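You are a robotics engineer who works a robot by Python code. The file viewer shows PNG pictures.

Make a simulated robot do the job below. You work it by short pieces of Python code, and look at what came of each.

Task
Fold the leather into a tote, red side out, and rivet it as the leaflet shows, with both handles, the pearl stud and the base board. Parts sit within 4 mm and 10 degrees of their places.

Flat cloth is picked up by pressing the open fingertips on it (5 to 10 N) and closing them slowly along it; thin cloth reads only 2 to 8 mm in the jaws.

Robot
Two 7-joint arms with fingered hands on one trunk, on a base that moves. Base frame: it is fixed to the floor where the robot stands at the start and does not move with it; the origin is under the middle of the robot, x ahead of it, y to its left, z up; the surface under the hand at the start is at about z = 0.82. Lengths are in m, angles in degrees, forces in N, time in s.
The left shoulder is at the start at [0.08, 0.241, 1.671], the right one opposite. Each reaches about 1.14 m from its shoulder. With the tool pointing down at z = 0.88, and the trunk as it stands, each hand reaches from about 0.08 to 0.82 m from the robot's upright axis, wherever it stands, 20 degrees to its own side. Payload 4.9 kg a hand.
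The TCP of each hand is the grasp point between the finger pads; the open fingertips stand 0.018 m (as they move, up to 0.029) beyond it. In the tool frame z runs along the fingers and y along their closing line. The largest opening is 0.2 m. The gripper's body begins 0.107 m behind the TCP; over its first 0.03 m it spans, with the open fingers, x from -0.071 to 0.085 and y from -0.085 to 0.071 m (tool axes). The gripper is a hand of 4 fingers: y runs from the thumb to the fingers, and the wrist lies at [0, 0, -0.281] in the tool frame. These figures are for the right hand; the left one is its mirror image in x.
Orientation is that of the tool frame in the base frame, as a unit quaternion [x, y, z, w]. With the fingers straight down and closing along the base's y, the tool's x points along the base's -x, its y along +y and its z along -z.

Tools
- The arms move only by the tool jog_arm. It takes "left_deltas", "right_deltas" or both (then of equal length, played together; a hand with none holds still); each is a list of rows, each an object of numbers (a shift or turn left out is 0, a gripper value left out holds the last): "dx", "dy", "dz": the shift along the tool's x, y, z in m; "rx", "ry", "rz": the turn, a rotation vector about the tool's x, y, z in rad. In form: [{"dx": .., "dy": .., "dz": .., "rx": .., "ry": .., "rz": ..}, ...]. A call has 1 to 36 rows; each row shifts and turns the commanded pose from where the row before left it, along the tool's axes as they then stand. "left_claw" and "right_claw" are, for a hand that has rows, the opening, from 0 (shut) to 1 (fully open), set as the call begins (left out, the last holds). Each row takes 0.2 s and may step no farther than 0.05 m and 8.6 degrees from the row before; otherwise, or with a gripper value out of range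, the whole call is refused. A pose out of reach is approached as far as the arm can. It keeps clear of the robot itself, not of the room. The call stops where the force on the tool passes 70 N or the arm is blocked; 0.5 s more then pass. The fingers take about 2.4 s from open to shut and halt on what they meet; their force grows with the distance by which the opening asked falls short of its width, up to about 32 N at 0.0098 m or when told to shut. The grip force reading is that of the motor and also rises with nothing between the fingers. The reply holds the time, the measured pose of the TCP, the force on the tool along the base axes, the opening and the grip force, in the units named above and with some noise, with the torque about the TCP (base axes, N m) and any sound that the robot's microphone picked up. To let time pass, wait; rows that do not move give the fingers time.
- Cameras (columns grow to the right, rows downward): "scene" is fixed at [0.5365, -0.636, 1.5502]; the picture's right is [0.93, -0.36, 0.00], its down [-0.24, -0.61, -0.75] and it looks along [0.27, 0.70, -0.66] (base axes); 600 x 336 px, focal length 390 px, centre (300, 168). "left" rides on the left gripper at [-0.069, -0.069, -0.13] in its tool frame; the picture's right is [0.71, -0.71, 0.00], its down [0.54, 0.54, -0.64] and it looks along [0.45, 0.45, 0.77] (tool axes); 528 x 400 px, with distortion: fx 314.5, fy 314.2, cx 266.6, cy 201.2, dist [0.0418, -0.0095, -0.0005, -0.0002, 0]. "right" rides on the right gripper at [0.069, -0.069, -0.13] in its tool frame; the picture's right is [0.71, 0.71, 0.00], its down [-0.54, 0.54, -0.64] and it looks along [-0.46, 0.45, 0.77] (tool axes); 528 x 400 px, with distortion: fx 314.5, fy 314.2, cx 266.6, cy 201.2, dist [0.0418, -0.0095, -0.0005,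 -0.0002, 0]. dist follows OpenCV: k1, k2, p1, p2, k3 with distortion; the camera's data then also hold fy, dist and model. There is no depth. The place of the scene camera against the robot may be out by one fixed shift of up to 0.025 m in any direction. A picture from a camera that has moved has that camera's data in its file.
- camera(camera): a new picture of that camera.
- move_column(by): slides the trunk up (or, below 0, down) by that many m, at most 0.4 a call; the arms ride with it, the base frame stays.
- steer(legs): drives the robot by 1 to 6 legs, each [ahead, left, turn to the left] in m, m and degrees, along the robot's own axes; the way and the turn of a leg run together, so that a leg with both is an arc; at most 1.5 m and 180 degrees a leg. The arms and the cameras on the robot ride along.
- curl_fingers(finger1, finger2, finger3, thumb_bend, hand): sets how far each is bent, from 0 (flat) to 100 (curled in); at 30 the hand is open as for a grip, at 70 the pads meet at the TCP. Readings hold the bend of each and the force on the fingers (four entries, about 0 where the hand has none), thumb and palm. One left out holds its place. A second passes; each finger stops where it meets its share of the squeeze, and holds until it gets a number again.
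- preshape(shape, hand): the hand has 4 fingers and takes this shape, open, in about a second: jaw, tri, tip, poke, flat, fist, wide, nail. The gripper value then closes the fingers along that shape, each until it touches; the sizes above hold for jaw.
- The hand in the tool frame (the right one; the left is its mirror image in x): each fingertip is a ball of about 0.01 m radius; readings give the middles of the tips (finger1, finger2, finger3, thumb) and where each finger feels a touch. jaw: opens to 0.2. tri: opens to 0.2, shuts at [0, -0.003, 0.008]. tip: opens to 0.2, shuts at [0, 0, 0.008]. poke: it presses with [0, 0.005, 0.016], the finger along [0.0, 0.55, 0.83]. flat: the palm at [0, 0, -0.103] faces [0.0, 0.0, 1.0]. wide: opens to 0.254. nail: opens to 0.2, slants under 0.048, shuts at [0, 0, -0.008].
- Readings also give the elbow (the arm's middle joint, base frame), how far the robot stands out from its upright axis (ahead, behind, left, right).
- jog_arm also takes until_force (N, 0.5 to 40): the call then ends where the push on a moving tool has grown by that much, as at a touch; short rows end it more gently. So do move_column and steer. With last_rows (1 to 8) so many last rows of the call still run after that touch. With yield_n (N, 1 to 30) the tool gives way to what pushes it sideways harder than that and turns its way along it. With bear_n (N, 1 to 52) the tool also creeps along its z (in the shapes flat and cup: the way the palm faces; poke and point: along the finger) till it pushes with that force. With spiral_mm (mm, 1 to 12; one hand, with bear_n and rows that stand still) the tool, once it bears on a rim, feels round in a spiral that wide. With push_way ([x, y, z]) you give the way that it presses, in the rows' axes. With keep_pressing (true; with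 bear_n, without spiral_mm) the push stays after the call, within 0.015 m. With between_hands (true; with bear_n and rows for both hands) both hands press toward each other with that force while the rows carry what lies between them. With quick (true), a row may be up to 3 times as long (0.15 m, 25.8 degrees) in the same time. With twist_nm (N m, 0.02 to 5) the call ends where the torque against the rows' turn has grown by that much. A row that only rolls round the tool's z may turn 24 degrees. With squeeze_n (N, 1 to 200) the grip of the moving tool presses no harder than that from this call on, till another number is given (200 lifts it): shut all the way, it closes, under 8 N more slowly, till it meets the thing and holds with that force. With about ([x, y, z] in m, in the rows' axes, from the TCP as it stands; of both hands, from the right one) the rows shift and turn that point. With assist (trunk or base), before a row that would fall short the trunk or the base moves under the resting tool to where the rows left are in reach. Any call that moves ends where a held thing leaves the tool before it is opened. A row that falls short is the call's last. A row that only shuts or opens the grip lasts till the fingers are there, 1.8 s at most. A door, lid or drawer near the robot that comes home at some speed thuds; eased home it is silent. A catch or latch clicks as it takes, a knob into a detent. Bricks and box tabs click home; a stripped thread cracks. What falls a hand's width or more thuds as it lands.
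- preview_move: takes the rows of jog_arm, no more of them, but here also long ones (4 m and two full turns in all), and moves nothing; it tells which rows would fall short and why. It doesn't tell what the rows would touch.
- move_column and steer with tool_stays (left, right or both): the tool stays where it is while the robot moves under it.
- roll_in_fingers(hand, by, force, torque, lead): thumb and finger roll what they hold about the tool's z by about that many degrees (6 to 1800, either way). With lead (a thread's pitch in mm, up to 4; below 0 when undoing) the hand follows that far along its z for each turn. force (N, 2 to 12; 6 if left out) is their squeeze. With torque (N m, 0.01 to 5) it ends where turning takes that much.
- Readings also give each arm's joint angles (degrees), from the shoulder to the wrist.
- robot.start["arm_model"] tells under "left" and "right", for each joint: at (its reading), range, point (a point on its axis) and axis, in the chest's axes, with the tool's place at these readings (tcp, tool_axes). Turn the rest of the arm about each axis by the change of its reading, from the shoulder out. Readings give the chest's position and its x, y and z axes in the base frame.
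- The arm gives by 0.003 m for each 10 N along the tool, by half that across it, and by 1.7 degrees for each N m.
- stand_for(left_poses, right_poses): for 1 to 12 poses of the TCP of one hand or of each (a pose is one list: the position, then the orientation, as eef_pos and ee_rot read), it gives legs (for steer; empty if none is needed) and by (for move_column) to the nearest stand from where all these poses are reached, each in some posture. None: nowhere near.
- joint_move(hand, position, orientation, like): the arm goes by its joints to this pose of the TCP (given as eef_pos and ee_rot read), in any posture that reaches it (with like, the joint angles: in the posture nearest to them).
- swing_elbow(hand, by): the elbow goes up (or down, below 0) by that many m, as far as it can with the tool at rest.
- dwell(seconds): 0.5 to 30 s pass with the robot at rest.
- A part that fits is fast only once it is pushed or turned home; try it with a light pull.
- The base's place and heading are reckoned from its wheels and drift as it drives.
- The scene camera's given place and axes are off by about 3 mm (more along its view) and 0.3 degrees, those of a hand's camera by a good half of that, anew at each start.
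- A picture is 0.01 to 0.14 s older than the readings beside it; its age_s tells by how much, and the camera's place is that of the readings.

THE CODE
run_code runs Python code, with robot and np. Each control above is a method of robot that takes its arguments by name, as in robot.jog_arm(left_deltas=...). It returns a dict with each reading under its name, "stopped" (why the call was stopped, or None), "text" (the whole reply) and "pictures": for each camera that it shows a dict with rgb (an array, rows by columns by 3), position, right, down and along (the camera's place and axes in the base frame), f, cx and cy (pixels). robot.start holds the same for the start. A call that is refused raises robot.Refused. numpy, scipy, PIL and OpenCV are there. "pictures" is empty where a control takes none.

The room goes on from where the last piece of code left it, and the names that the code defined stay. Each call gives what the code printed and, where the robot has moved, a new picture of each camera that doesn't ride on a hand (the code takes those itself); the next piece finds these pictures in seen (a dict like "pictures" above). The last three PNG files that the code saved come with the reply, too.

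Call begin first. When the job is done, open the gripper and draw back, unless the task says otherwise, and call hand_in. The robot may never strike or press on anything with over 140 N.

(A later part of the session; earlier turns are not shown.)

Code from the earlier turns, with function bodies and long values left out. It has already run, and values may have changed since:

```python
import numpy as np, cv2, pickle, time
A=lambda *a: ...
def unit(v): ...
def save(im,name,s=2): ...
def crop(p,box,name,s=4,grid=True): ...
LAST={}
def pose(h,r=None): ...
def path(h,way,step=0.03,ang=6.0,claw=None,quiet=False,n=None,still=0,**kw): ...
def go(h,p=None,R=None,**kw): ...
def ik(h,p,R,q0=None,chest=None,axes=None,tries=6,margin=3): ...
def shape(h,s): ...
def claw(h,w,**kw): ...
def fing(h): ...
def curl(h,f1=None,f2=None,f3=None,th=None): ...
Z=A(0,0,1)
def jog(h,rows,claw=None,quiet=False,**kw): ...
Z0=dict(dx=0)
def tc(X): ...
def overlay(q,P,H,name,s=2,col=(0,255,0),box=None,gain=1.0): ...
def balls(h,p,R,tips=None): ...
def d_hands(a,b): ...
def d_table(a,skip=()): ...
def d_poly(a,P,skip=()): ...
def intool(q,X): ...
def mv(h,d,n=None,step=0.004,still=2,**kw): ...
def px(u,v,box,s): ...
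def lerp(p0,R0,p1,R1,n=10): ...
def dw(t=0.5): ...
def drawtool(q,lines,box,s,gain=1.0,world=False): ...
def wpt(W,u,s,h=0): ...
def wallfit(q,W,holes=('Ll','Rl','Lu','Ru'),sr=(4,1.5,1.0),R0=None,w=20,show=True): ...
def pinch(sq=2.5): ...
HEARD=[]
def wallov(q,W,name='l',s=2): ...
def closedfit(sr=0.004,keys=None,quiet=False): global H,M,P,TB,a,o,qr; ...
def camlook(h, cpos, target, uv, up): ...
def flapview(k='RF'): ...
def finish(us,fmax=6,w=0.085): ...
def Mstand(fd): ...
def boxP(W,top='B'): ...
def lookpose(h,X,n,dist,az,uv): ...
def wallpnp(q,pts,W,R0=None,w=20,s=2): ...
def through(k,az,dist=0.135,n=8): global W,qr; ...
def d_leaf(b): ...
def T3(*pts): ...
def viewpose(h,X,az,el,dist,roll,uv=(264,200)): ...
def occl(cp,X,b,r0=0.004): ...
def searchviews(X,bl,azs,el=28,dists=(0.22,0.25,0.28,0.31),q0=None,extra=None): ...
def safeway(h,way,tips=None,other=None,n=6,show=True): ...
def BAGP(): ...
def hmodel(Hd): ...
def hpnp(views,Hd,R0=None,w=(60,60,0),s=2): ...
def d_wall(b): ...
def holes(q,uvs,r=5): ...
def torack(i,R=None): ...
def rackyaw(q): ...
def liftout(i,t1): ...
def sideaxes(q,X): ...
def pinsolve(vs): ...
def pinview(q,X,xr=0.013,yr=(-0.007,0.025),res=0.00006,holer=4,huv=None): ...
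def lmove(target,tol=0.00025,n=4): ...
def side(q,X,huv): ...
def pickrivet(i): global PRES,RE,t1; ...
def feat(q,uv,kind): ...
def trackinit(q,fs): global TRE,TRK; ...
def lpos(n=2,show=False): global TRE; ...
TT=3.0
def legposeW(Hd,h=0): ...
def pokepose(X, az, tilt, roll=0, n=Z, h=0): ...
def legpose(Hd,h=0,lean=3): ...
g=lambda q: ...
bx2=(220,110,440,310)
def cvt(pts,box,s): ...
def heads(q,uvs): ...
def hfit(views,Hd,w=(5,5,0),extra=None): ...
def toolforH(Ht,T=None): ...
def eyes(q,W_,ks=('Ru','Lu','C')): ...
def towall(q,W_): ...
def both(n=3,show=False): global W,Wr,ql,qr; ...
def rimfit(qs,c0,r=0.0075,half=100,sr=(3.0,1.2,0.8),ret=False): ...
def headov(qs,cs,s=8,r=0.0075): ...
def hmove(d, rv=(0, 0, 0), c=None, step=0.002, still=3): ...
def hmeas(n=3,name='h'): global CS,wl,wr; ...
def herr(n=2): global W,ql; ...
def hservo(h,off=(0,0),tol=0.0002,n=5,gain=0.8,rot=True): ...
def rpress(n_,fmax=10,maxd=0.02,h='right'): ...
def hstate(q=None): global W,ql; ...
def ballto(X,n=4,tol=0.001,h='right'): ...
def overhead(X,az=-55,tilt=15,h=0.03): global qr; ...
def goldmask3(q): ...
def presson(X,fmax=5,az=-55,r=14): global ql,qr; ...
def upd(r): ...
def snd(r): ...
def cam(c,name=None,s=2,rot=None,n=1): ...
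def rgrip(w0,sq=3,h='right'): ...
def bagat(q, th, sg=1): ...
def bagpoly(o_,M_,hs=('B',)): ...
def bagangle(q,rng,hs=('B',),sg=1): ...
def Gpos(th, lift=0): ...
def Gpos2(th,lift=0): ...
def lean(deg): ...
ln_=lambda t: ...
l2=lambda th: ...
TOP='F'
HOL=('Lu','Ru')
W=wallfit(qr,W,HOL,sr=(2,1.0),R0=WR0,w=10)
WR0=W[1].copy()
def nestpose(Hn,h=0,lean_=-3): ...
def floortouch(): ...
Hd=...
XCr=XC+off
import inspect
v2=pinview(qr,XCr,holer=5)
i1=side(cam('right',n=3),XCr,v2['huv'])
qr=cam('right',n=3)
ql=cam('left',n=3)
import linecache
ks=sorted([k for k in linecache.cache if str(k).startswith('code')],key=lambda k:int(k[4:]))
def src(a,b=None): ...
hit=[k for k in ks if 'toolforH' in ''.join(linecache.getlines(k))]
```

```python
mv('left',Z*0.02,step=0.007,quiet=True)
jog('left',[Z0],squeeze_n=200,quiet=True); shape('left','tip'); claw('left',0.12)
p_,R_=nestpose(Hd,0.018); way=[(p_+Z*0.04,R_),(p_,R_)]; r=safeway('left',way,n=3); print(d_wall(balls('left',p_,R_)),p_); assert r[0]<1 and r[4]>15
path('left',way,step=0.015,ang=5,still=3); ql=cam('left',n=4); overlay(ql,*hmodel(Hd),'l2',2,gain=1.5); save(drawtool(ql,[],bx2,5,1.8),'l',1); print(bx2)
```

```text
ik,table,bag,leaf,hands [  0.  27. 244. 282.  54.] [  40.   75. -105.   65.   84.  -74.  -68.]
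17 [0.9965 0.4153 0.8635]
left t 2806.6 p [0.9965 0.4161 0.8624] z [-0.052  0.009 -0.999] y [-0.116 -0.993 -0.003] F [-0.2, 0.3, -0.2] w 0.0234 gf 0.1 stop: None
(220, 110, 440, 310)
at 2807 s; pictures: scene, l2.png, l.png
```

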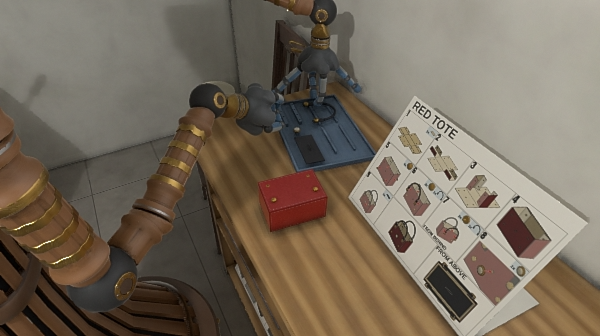

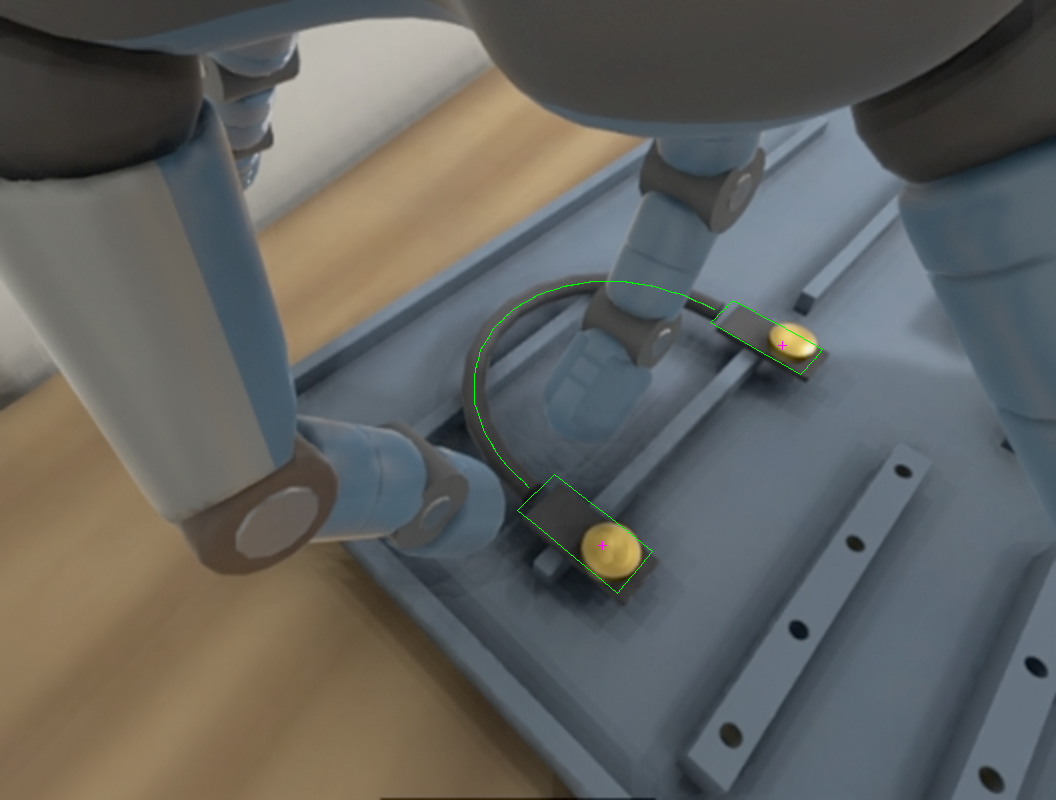

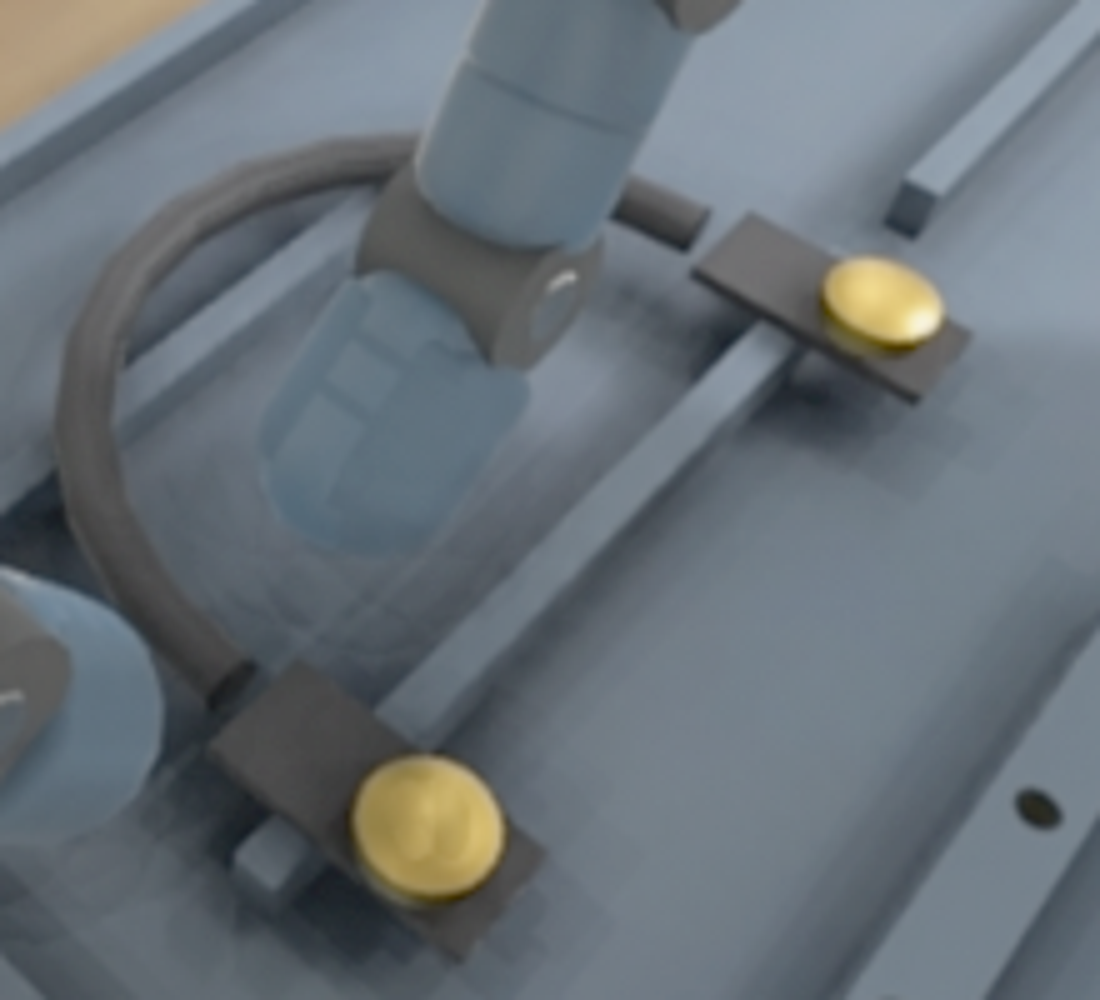

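```python
Hd=hfit([(ql,{(-43,24):(300,658),(-59,24):(211,748),(-43,-11):(547,853),(-59,-11):(459,956),(59,24):(750,212),(43,24):(693,267),(59,-11):(973,333),(43,-11):(917,395)},[(150,612),(88,420),(160,245),(340,163),(660,212)],bx2,5)],Hd,w=(200,200,0))
p_,R_=nestpose(Hd,0.004); print(p_); go('left',p_,R_,step=0.004,ang=2,still=3)
q=cam('left',n=2); print(q['tp']-p_)
if np.linalg.norm((q['tp']-p_)[:2])>0.0008: mv('left',(p_-q['tp'])*[1,1,0],step=0.002,still=3,quiet=True)
floortouch(); q1=cam('left',n=2); pinch(2.5); q2=cam('left',n=2); save(np.hstack([g(q1),g(q2)]),'l',3)
```

```text
res [ 0.1 -0.6 -0.5 -0.3  0.5 -0.6  0.5  0.5 -0.3 -0.2 -0.6  0.3  0.3  0.2  0.5  1.   1.  -1.3 -0.2  0.1  0.7 -0.1 -0.9  0. ] 
o [0.9592 0.3675 0.8347] u [-0.071 -0.997  0.009] s [ 0.997 -0.071 -0.001] n [0.002 0.009 1.   ]
[0.9937 0.4162 0.8495]
left t 2808.5 p [0.9951 0.4157 0.8491] z [-0.054  0.007 -0.999] y [-0.112 -0.994 -0.001] F [-0.1, 1.2, 0.8] w 0.0234 gf 0.0 stop: None
[ 0.0003 -0.0021 -0.0011]
6 [0.1, 0.3, 0.0, 0.0, 0.1, 0.0] [0.9943 0.4147 0.8451]
left tip w 0.0043 gf 2.2 bend [13.0, 69.0, 10.0, 69.0] tips [[-0.1349, 0.0001, -0.0038], [0.0002, 0.0123, 0.0083], [0.1373, 0.0, -0.0053], [-0.0007, -0.0117, 0.008]] ff [0.0, 4.3, 0.0, 0.0, 3.7, 0.1]
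at 2820 s; pictures: scene, l.png
```

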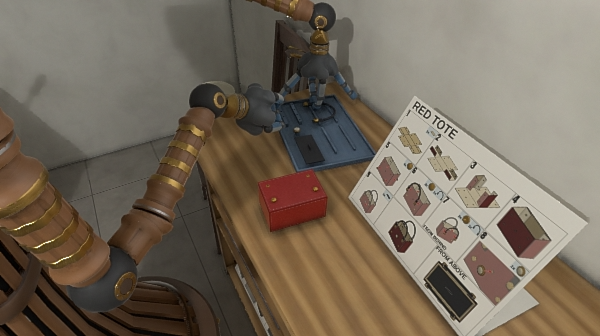

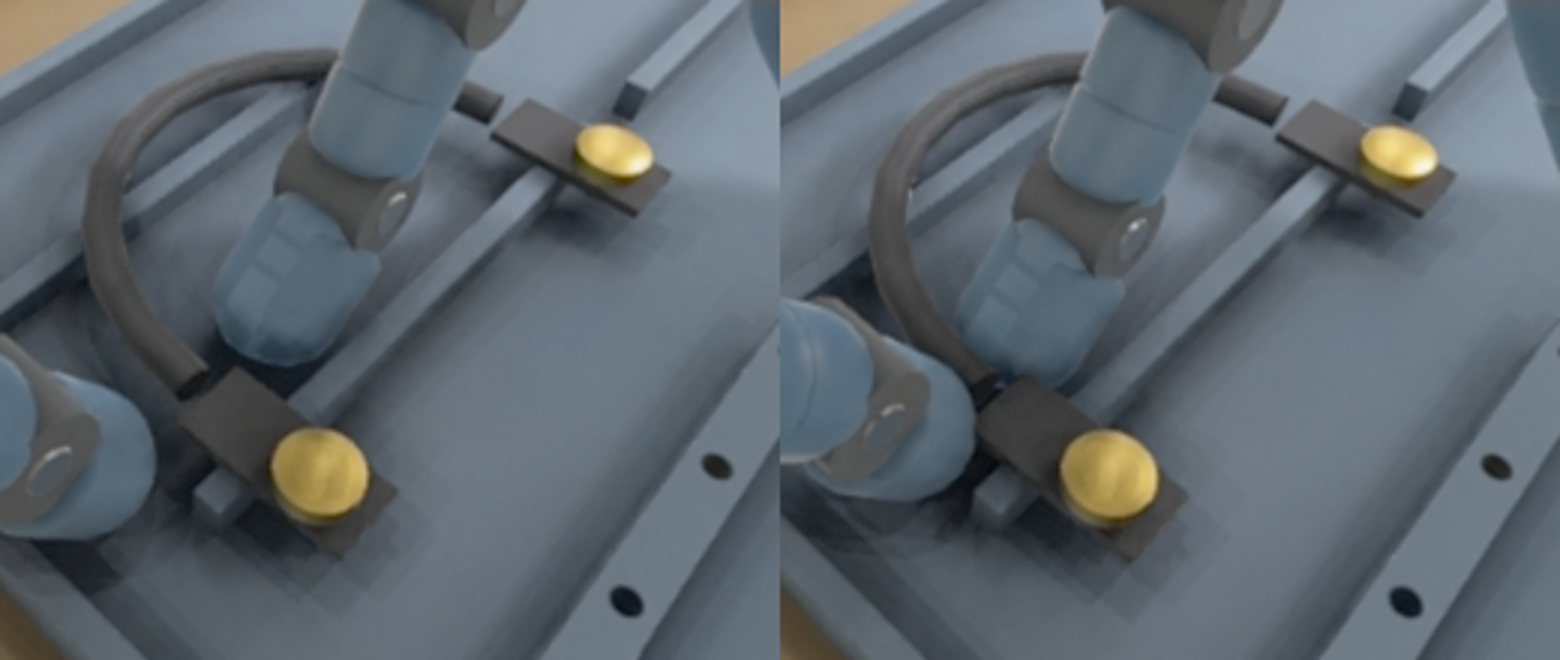

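```python
mv('left',Z*0.0015,n=2,quiet=True); jog('left',[Z0]*5,claw=0,squeeze_n=5,quiet=True); dw(0.6); fing('left'); q2=cam('left',n=2)
ims=[g(q2)]
for i in range(3):
    mv('left',Z*0.005,step=0.001,quiet=True); q=cam('left',n=2); ims.append(g(q))
fing('left'); save(np.vstack([np.hstack(ims[:2]),np.hstack(ims[2:])]),'l',2.5); qr=cam('right',n=3); crop(qr,(180,280,330,400),'r',5)
```

```text
left tip w 0.0025 gf 5.4 bend [22.0, 69.0, 19.0, 69.0] tips [[-0.1224, 0.0005, 0.0029], [-0.0006, 0.011, 0.0092], [0.1257, 0.0009, 0.0024], [-0.0007, -0.0117, 0.008]] ff [0.0, 5.4, 0.0, 0.0, 5.4, 0.0]
left tip w 0.0039 gf 5.0 bend [22.0, 69.0, 19.0, 69.0] tips [[-0.1224, 0.0005, 0.0029], [0.0002, 0.0127, 0.0086], [0.1257, 0.0009, 0.0024], [0.0007, -0.0109, 0.0076]] ff [0.1, 5.6, 0.1, 0.1, 5.3, 0.0]
at 2829 s; pictures: scene, l.png, r.png
```

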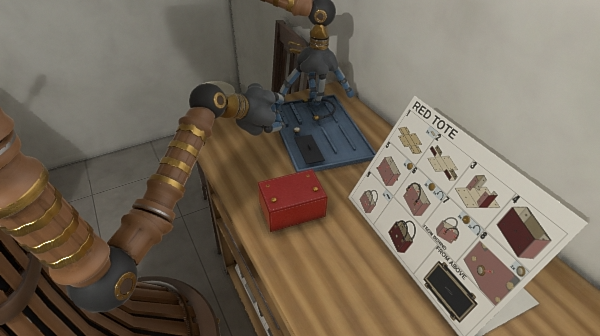

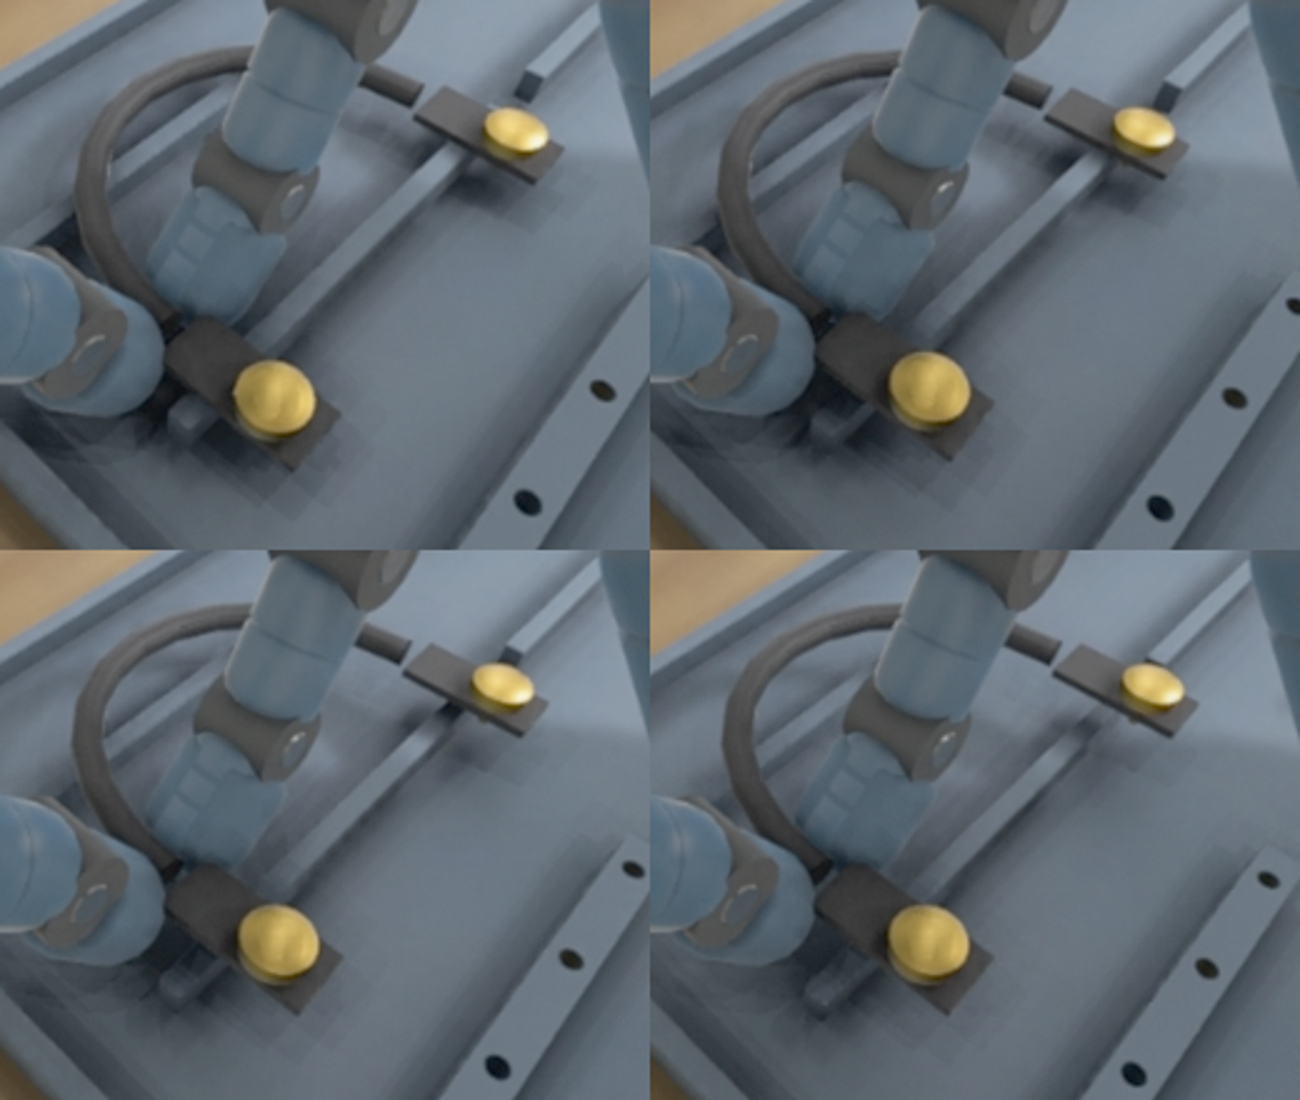

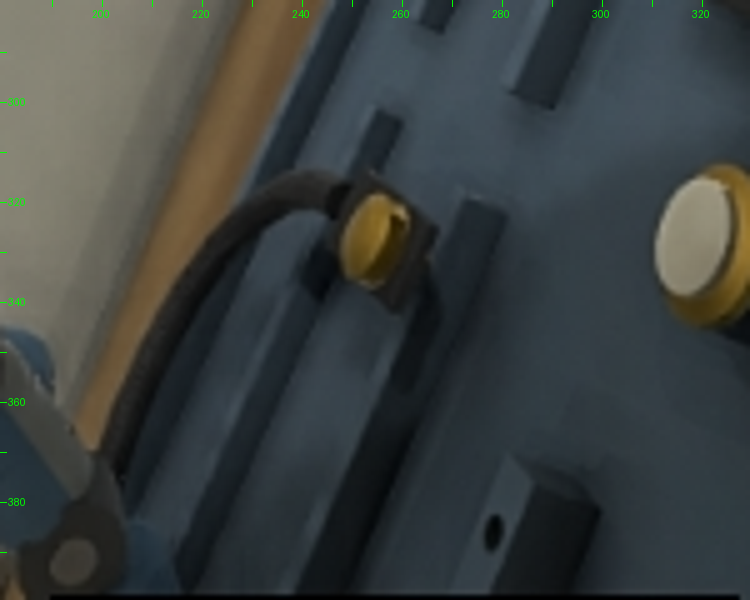

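```python
uvh=heads(q,[A(200+502/2.5,100+135/2.5),A(200+278/2.5,100+392/2.5)]); print(uvh)
for sq in (8,13):
    jog('left',[Z0]*5,claw=0,squeeze_n=sq,quiet=True); dw(0.6); fing('left'); q=cam('left',n=2); uvh=heads(q,uvh); print(np.round(uvh,1).ravel())
ims=[g(q)]
for i in range(3):
    mv('left',Z*0.004,step=0.001,quiet=True); q=cam('left',n=2); uvh=heads(q,uvh); print(np.round(uvh,1).ravel())
ims.append(g(q))
mv('left',Z*0.025,step=0.003,quiet=True)
for k in range(6):
    curl('left',0,None,0,None); q=cam('left',n=2); uvh=heads(q,uvh); print(np.round(uvh,1).ravel(),LAST['left_bend'],LAST['left_finger forces'])
    if max(LAST['left_bend'][0],LAST['left_bend'][2])<3: break
ql=cam('left',n=5); save(drawtool(ql,[],bx2,5,1.8),'l',1); qr=cam('right','r',2,n=3)
```

```text
[array([399.9172, 155.4397]), array([310.7019, 257.0202])]
left tip w 0.003 gf 8.5 bend [26.0, 69.0, 26.0, 69.0] tips [[-0.1166, -0.0001, 0.0063], [0.0008, 0.0116, 0.0085], [0.1151, -0.0001, 0.0067], [0.0007, -0.0109, 0.0076]] ff [0.0, 8.2, 0.0, 0.1, 7.8, 0.1]
[395.4 159.8 311.7 255.9]
left tip w 0.002 gf 13.1 bend [26.0, 69.0, 26.0, 70.0] tips [[-0.1149, -0.0004, 0.0075], [0.0007, 0.011, 0.0076], [0.1151, -0.0002, 0.0055], [-0.0003, -0.0099, 0.0075]] ff [0.1, 12.8, 0.0, 0.0, 12.5, 0.0]
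[395.8 157.8 311.7 255.9]
[395.8 158.  311.8 255.9]
[395.7 158.2 311.8 256. ]
[395.7 158.2 311.7 255.9]
[397.5 160.6 311.6 256.6] [18.0, 69.0, 15.0, 70.0] [0.1, 13.4, 0.0, 0.1, 12.9, 0.0]
[397.4 160.7 311.6 256.6] [2.0, 69.0, 4.0, 70.0] [0.1, 13.5, 0.1, 0.1, 12.9, 0.1]
[397.4 160.7 311.6 256.7] [2.0, 69.0, 4.0, 70.0] [0.0, 13.3, 0.0, 0.0, 12.8, 0.1]
[397.4 160.6 311.6 256.7] [2.0, 69.0, 4.0, 70.0] [0.1, 13.4, 0.0, 0.0, 12.9, 0.0]
[397.4 160.7 311.6 256.7] [2.0, 69.0, 4.0, 70.0] [0.0, 13.4, 0.0, 0.0, 12.8, 0.0]
[397.5 160.6 311.6 256.7] [2.0, 69.0, 4.0, 70.0] [0.0, 13.5, 0.1, 0.0, 12.9, 0.0]
at 2849 s; pictures: scene, l.png, r.png
```

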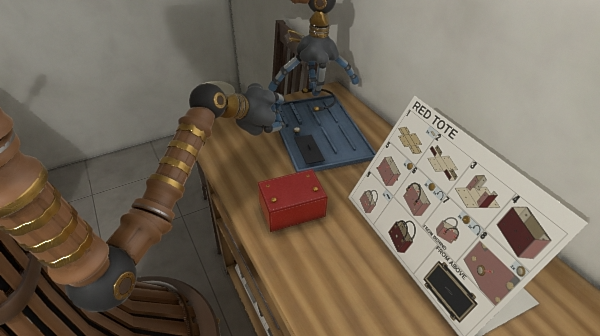

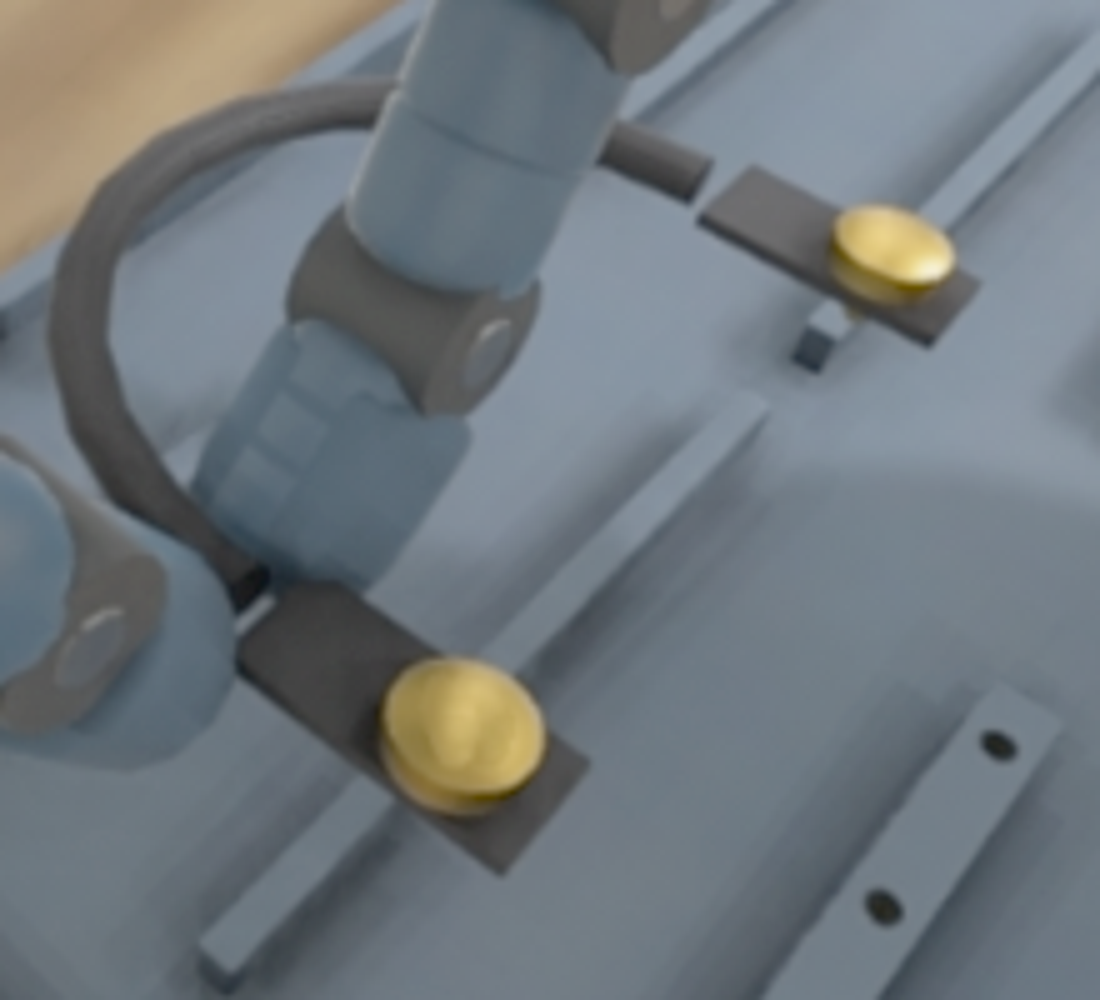

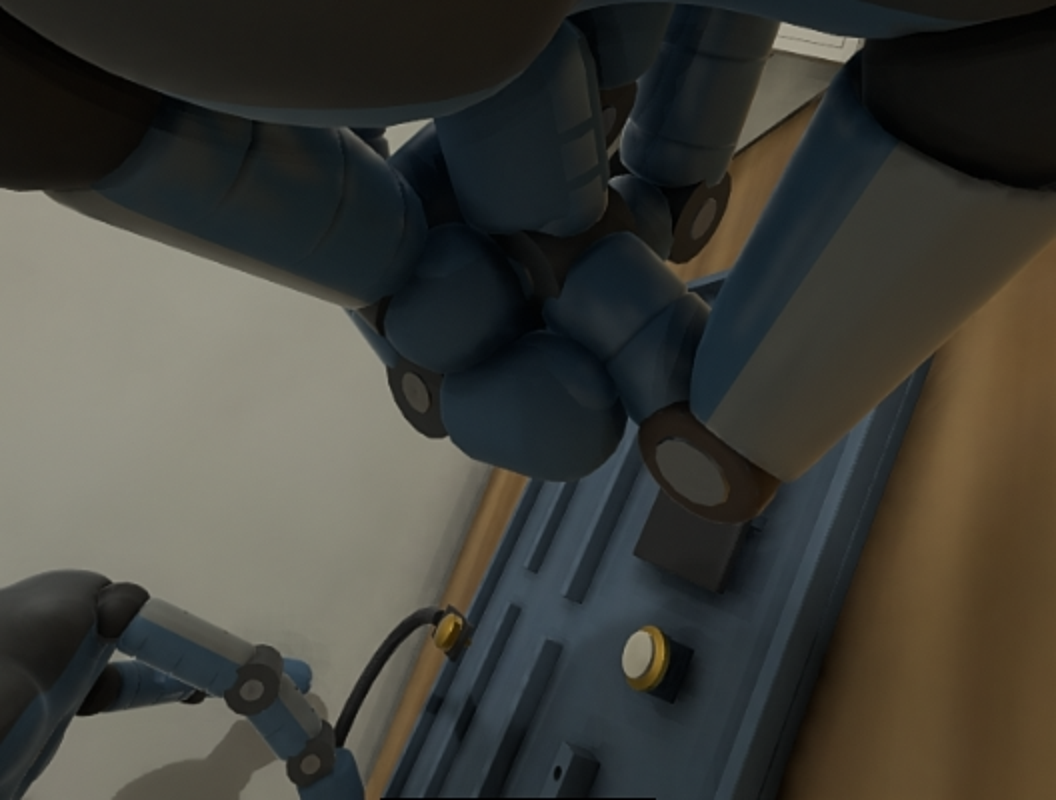

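```python
LP={(-59,24):(238,658),(-43,-11):(591,762),(-59,-11):(503,868),(59,24):(755,163),(43,24):(699,213),(59,-11):(982,284),(43,-11):(931,337)}; LA=[(118,460),(80,340),(150,180),(340,108),(640,155)]
Hh=hfit([(ql,LP,LA,bx2,5)],(Hd[0]+Z*0.05,Hd[1]),extra=lambda Hn:(intool(ql,wpt(Hn,-51,31,-1.5))[1:]-[0.0015,0.011])*[300,200])
print('pinch at',intool(ql,wpt(Hh,-51,31,-1.5))*1000)
THd=(intool(ql,Hh[0]),ql['tR'].T@Hh[1]); print(TT,W,TOP,HOL)
pLt,RLt=toolforH((wpt(W,0,76,TT),W[1])); blT=balls('left',pLt,RLt); print(pLt,np.round(RLt[:,2],3),ik('left',pLt,RLt,[34,59,-101,116,58,-91,74],tries=1),d_poly(blT,BAGP()),d_poly(blT,BAGP(),skip=('th.tip','f2.tip','th.2','f2.2')),d_table(blT))
XM=wpt(W,0,66,0); blT2=balls('left',pLt+Z*0.012,RLt)
VB=viewpose('right',XM,-65,35,0.245,160,(264,320)); print(np.round(VB[0],3),np.round(VB[1][:,2],2),d_hands(balls('right',*VB),blT2))
p0,R0=pose('right'); L_=lerp(p0,R0,VB[0],VB[1],4)
way=[(A(0.80,0.17,1.03),L_[1][1]),(A(0.78,0.03,1.07),L_[2][1]),(A(0.78,-0.08,1.07),L_[3][1]),VB]; r=safeway('right',way)
```

```text
res [-1.6 -0.3  0.2  0.1  0.6  0.3 -0.7 -0.1 -0.3 -0.  -0.1 -0.6  0.5  0.6  0.5  0.7  0.4 -0.3  0.   0.   0.4  0.   0.2  0.9] 
o [0.9584 0.365  0.8804] u [-0.04  -0.997 -0.073] s [ 0.999 -0.04   0.002] n [-0.005 -0.073  0.997]
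pinch at [ 0.655   2.2539 15.3857]
3.0 (array([ 0.7564, -0.0593,  0.8964]), array([[ 0.9998,  0.0193, -0.004 ],
       [-0.0195,  0.9966, -0.0799],
       [ 0.0025,  0.08  ,  0.9968]])) F ('Lu', 'Ru')
[0.7041 0.0475 0.9215] [ 0.071  0.023 -0.997] (np.float64(0.0), array([ 27.,  60., -99., 117.,  55., -98.,  85.])) (3, 'f2.tip', 'F') (19, 'f2.1', 'F') (82, 'th.tip')
[ 0.791 -0.029  0.993] [-0.36  0.5  -0.79] (13, 'f2.0', 'palm')
ik,table,bag,leaf,hands [  0.  98.  90. 137. 170.] [  42.   41.  -62.   97.   80. -112.  -97.]
at 2849 s; pictures: none, as the robot has not moved
```

```python
VB=viewpose('right',XM,-65,35,0.255,160,(264,320)); print(d_hands(balls('right',*VB),blT2),d_hands(balls('right',*VB),balls('left',pLt+Z*0.02,RLt)))
way[-1]=VB; r=safeway('right',way)
if r[0]<1 and min(r[1:])>20:
    path('right',way,step=0.025,ang=6,still=2); print(LAST['right_joint angles'])
    qr=cam('right',n=3); W=wallfit(qr,W,HOL,sr=(5,2,1.0),R0=WR0,w=30); wallov(qr,W,'r')
    s0=unit(Hh[1][:,1]*[1,1,0]); Hl=(Hh[0]+Z*0.03+A(-0.02,0,0),np.stack([np.cross(s0,Z),s0,Z],1)); p_,R_=toolforH(Hl); print(d_wall(balls('left',p_,R_))); go('left',p_,R_,step=0.004,ang=1.5,still=2); print(heads(cam('left',n=2),uvh))
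```

```text
(21, 'f2.0', 'palm') (21, 'f2.0', 'palm')
ik,table,bag,leaf,hands [  0.  98.  98. 137. 170.] [  42.   42.  -62.   96.   81. -112.  -97.]
right t 2855.8 p [ 0.7939 -0.0399  1.0002] z [-0.361  0.494 -0.791] y [-0.686  0.434  0.584] F [-0.1, 0.9, 0.1] w 0.0001 gf 0.1 stop: None
[49.1, 52.5, -77.3, 98.4, 91.3, -99.7, -95.5]
wall [-79.2 132.9  74.9] n [-0.011 -0.144  0.99 ] segs 23 holes ['Lu'] med 0.06 p90 0.33
41
left t 2858.3 p [0.9705 0.418  0.925 ] z [-0.058 -0.067 -0.996] y [-0.108 -0.992  0.073] F [-0.1, -0.2, -1.0] w 0.1264 gf 13.0 stop: None
[array([397.2613, 161.0207]), array([311.5655, 256.7317])]
at 2858 s; pictures: scene, r.png
```

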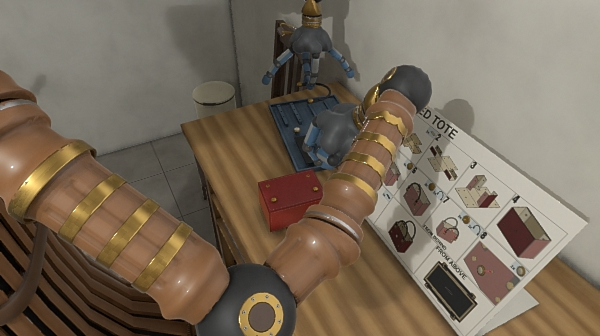

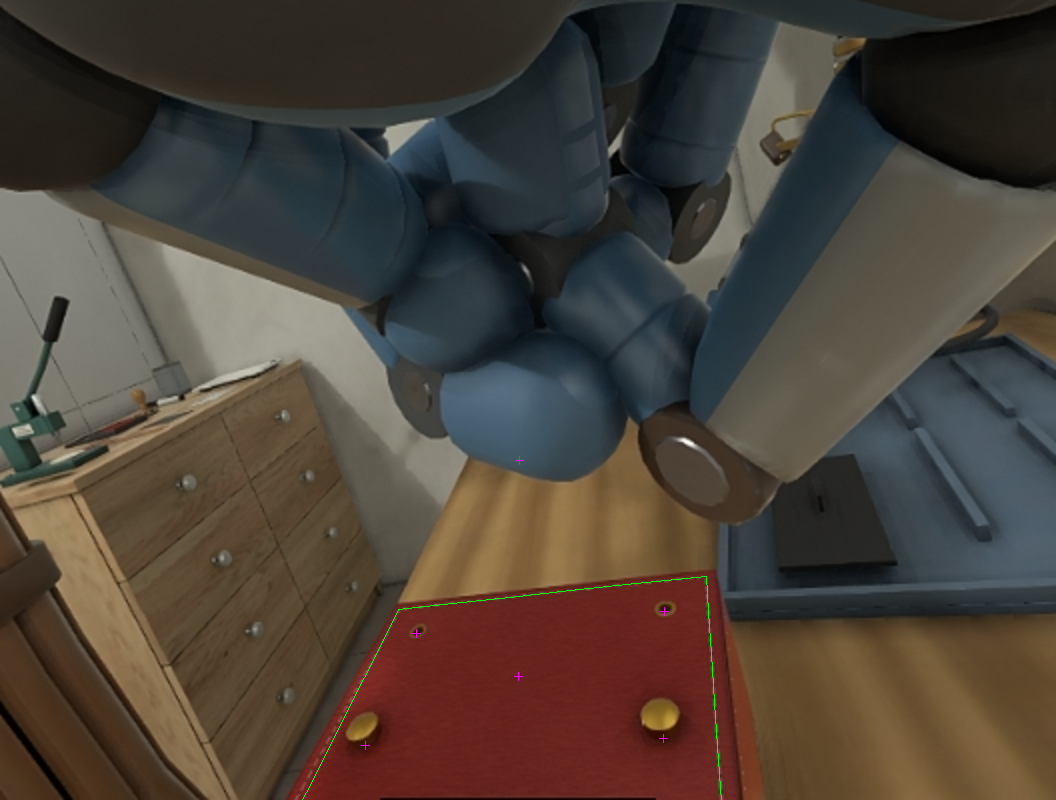

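```python
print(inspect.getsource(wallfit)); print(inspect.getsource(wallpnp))
qr=cam('right',n=8); save(drawtool(qr,[],(135,270,395,400),5,1.5),'r',1)
```

```text
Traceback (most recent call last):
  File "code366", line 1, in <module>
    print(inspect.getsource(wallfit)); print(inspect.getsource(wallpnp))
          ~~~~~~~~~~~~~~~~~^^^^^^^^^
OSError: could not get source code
at 2858 s; pictures: none, as the robot has not moved
```

```python
def gs(name):
    ks=sorted([k for k in linecache.cache if str(k).startswith('code')],key=lambda k:-int(k[4:]))
    for k in ks:
        L=linecache.getlines(k)
        for i,l in enumerate(L):
            if l.startswith('def %s('%name):
                j=i+1
                while j<len(L) and L[j].startswith(' '): j+=1
                print(''.join(L[i:j])); return
    print('no',name)
gs('wallfit'); gs('wallpnp'); gs('wallov')
qr=cam('right',n=8); save(drawtool(qr,[],(135,270,395,400),5,1.5),'r',1)
```

```text
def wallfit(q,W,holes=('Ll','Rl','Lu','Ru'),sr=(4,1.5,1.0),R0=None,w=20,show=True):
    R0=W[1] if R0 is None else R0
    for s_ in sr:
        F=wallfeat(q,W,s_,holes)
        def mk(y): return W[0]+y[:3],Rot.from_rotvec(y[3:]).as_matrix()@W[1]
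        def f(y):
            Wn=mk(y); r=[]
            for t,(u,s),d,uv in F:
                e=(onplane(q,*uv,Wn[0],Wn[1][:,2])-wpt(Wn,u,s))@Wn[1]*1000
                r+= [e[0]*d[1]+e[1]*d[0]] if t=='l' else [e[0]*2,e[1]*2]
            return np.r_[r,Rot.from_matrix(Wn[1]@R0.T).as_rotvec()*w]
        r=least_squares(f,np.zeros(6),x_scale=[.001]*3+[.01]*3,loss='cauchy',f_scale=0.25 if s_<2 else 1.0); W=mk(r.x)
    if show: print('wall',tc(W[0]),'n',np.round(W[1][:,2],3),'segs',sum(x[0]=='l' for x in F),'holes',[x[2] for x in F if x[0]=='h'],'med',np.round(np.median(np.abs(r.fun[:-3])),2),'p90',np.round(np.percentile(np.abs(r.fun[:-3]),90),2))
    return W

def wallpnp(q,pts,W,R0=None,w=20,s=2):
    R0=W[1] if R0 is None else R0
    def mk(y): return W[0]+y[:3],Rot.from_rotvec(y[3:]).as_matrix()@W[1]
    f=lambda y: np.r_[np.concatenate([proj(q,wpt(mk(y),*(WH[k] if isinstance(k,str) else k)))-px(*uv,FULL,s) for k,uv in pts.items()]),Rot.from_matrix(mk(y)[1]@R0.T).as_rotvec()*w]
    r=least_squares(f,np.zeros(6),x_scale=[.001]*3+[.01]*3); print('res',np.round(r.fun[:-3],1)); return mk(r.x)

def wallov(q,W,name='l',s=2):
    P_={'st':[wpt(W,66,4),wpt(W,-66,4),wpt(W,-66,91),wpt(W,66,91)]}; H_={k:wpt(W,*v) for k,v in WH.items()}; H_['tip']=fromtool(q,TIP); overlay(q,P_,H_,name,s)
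at 2858 s; pictures: r.png
```

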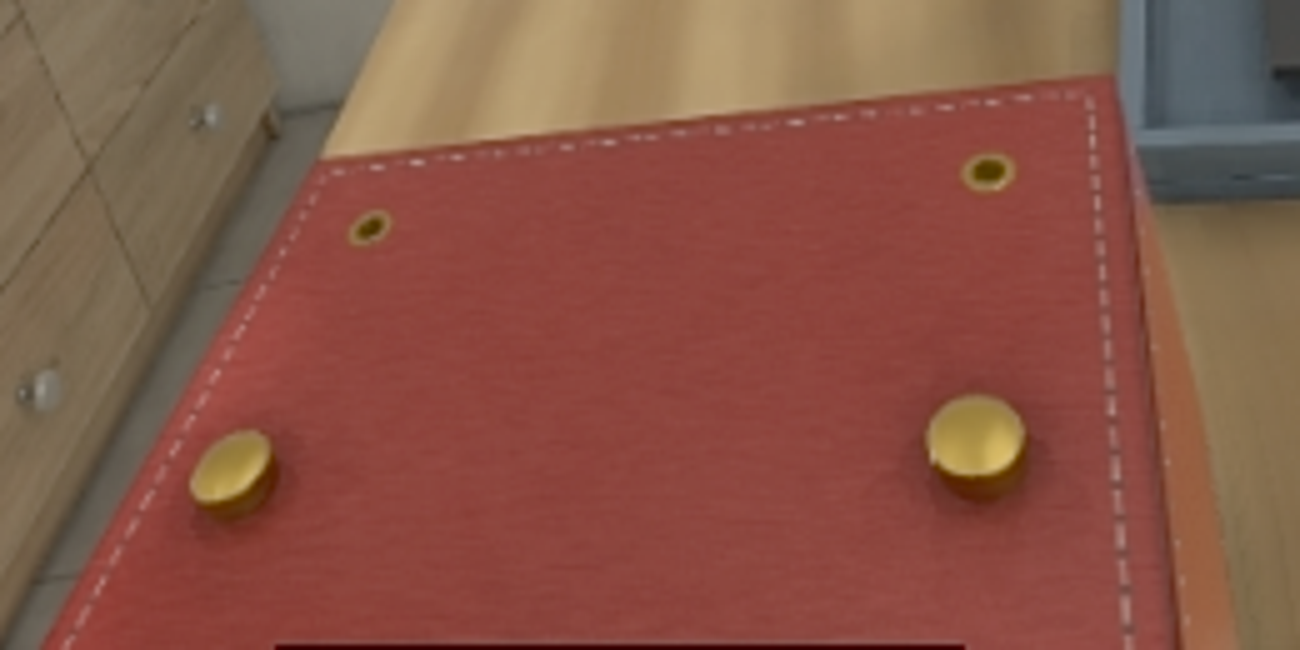

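```python
def cv_(uv,box,s): return tuple((px(*uv,box,s)+0.5)*2)
bb=(135,270,395,400)
Wr=wallpnp(qr,{'Ru':cv_((370,228),bb,5),'Lu':cv_((988,171),bb,5),(-66,91):cv_((327,174),bb,5),(66,91):cv_((1090,95),bb,5)},(W[0],WR0),WR0,w=60); print(tc(Wr[0]),Wr[1][:,2],WR0[:,2])
for w_ in (30,100):
    W_=wallfit(qr,Wr,HOL,sr=(2,1.0),R0=WR0,w=w_)
Wr=W_; wallov(qr,Wr,'r'); save(eyes(qr,Wr,('Ru','Lu')),'h',1.5)
```

```text
res [ 0.1  0.3 -0.   0.3  0.  -0.1 -0.1 -0.5]
[-77.2 133.8  78.1] [-0.0022 -0.0847  0.9964] [-0.0085 -0.0872  0.9962]
wall [-77.3 133.6  78.5] n [-0.002 -0.086  0.996] segs 30 holes ['Lu'] med 0.03 p90 0.25
wall [-77.  133.7  78.3] n [-0.    -0.086  0.996] segs 32 holes [] med 0.04 p90 0.22
Ru [ 1.14 -1.42  0.  ] 0.18
Lu [ 0.24 -1.45 -0.  ] 0.27
at 2858 s; pictures: r.png, h.png
```

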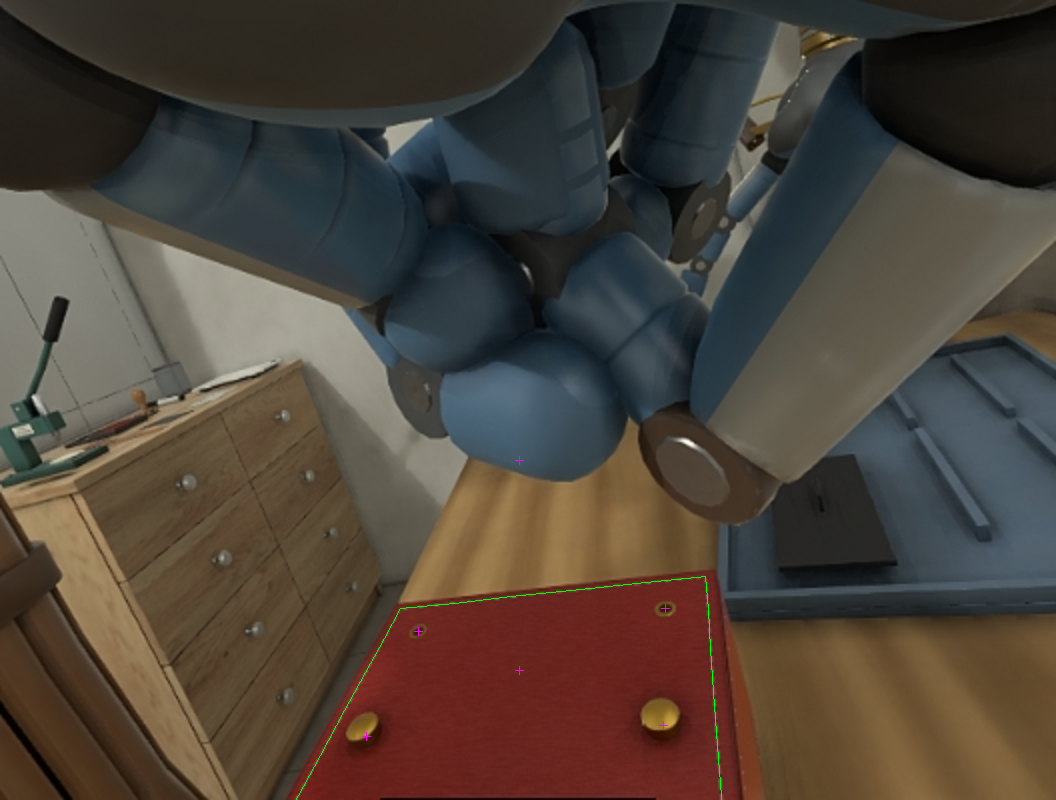

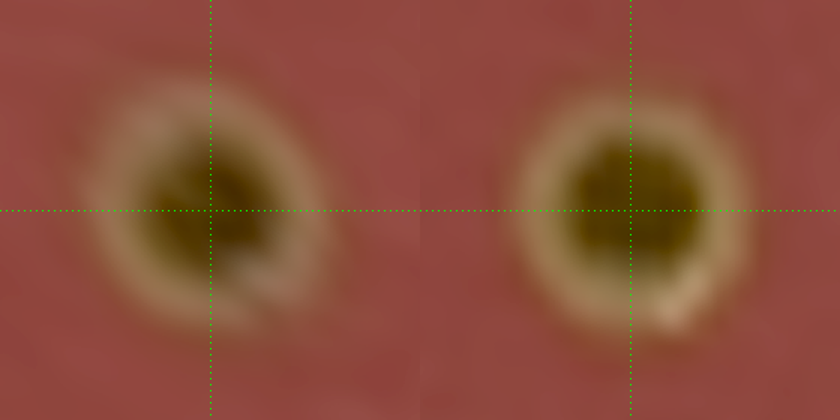

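```python
WR0=Wr[1].copy(); W=(A(0.7564,-0.0593,0.8964),WR0.copy()); print(Wr[0],W[0])
a0=np.degrees(np.arctan2(s0[1],s0[0])); way=[]
for c_,an in [(A(0.92,0.34,0.925),a0+10),(A(0.86,0.28,0.935),a0+40),(A(0.79,0.2,0.94),a0+75)]:
    s_=A(np.cos(np.radians(an)),np.sin(np.radians(an)),0); way.append(toolforH((c_,np.stack([np.cross(s_,Z),s_,Z],1))))
way+=[toolforH((wpt(W,0,150,TT+30),W[1])),toolforH((wpt(W,0,76,TT+20),W[1]))]
r=safeway('left',way,n=4)
if r[0]<1 and r[4]>15:
    path('left',way,step=0.01,ang=3,still=3); ql=cam('left',n=3); print(heads(ql,uvh)); save(ql['rgb'],'l',2); qr=cam('right','r',2,n=3)
```

```text
[ 0.7525 -0.0597  0.8978] [ 0.7564 -0.0593  0.8964]
ik,table,bag,leaf,hands [  0.  89.  19. 220.  20.] [ 25.  65. -99. 118.  60. -96.  88.]
left t 2871.8 p [0.7047 0.0489 0.9404] z [ 0.068  0.029 -0.997] y [ 0.992 -0.104  0.065] F [0.3, 0.2, -0.3] w 0.1264 gf 13.2 stop: None
[None, None]
at 2872 s; pictures: scene, l.png, r.png
```

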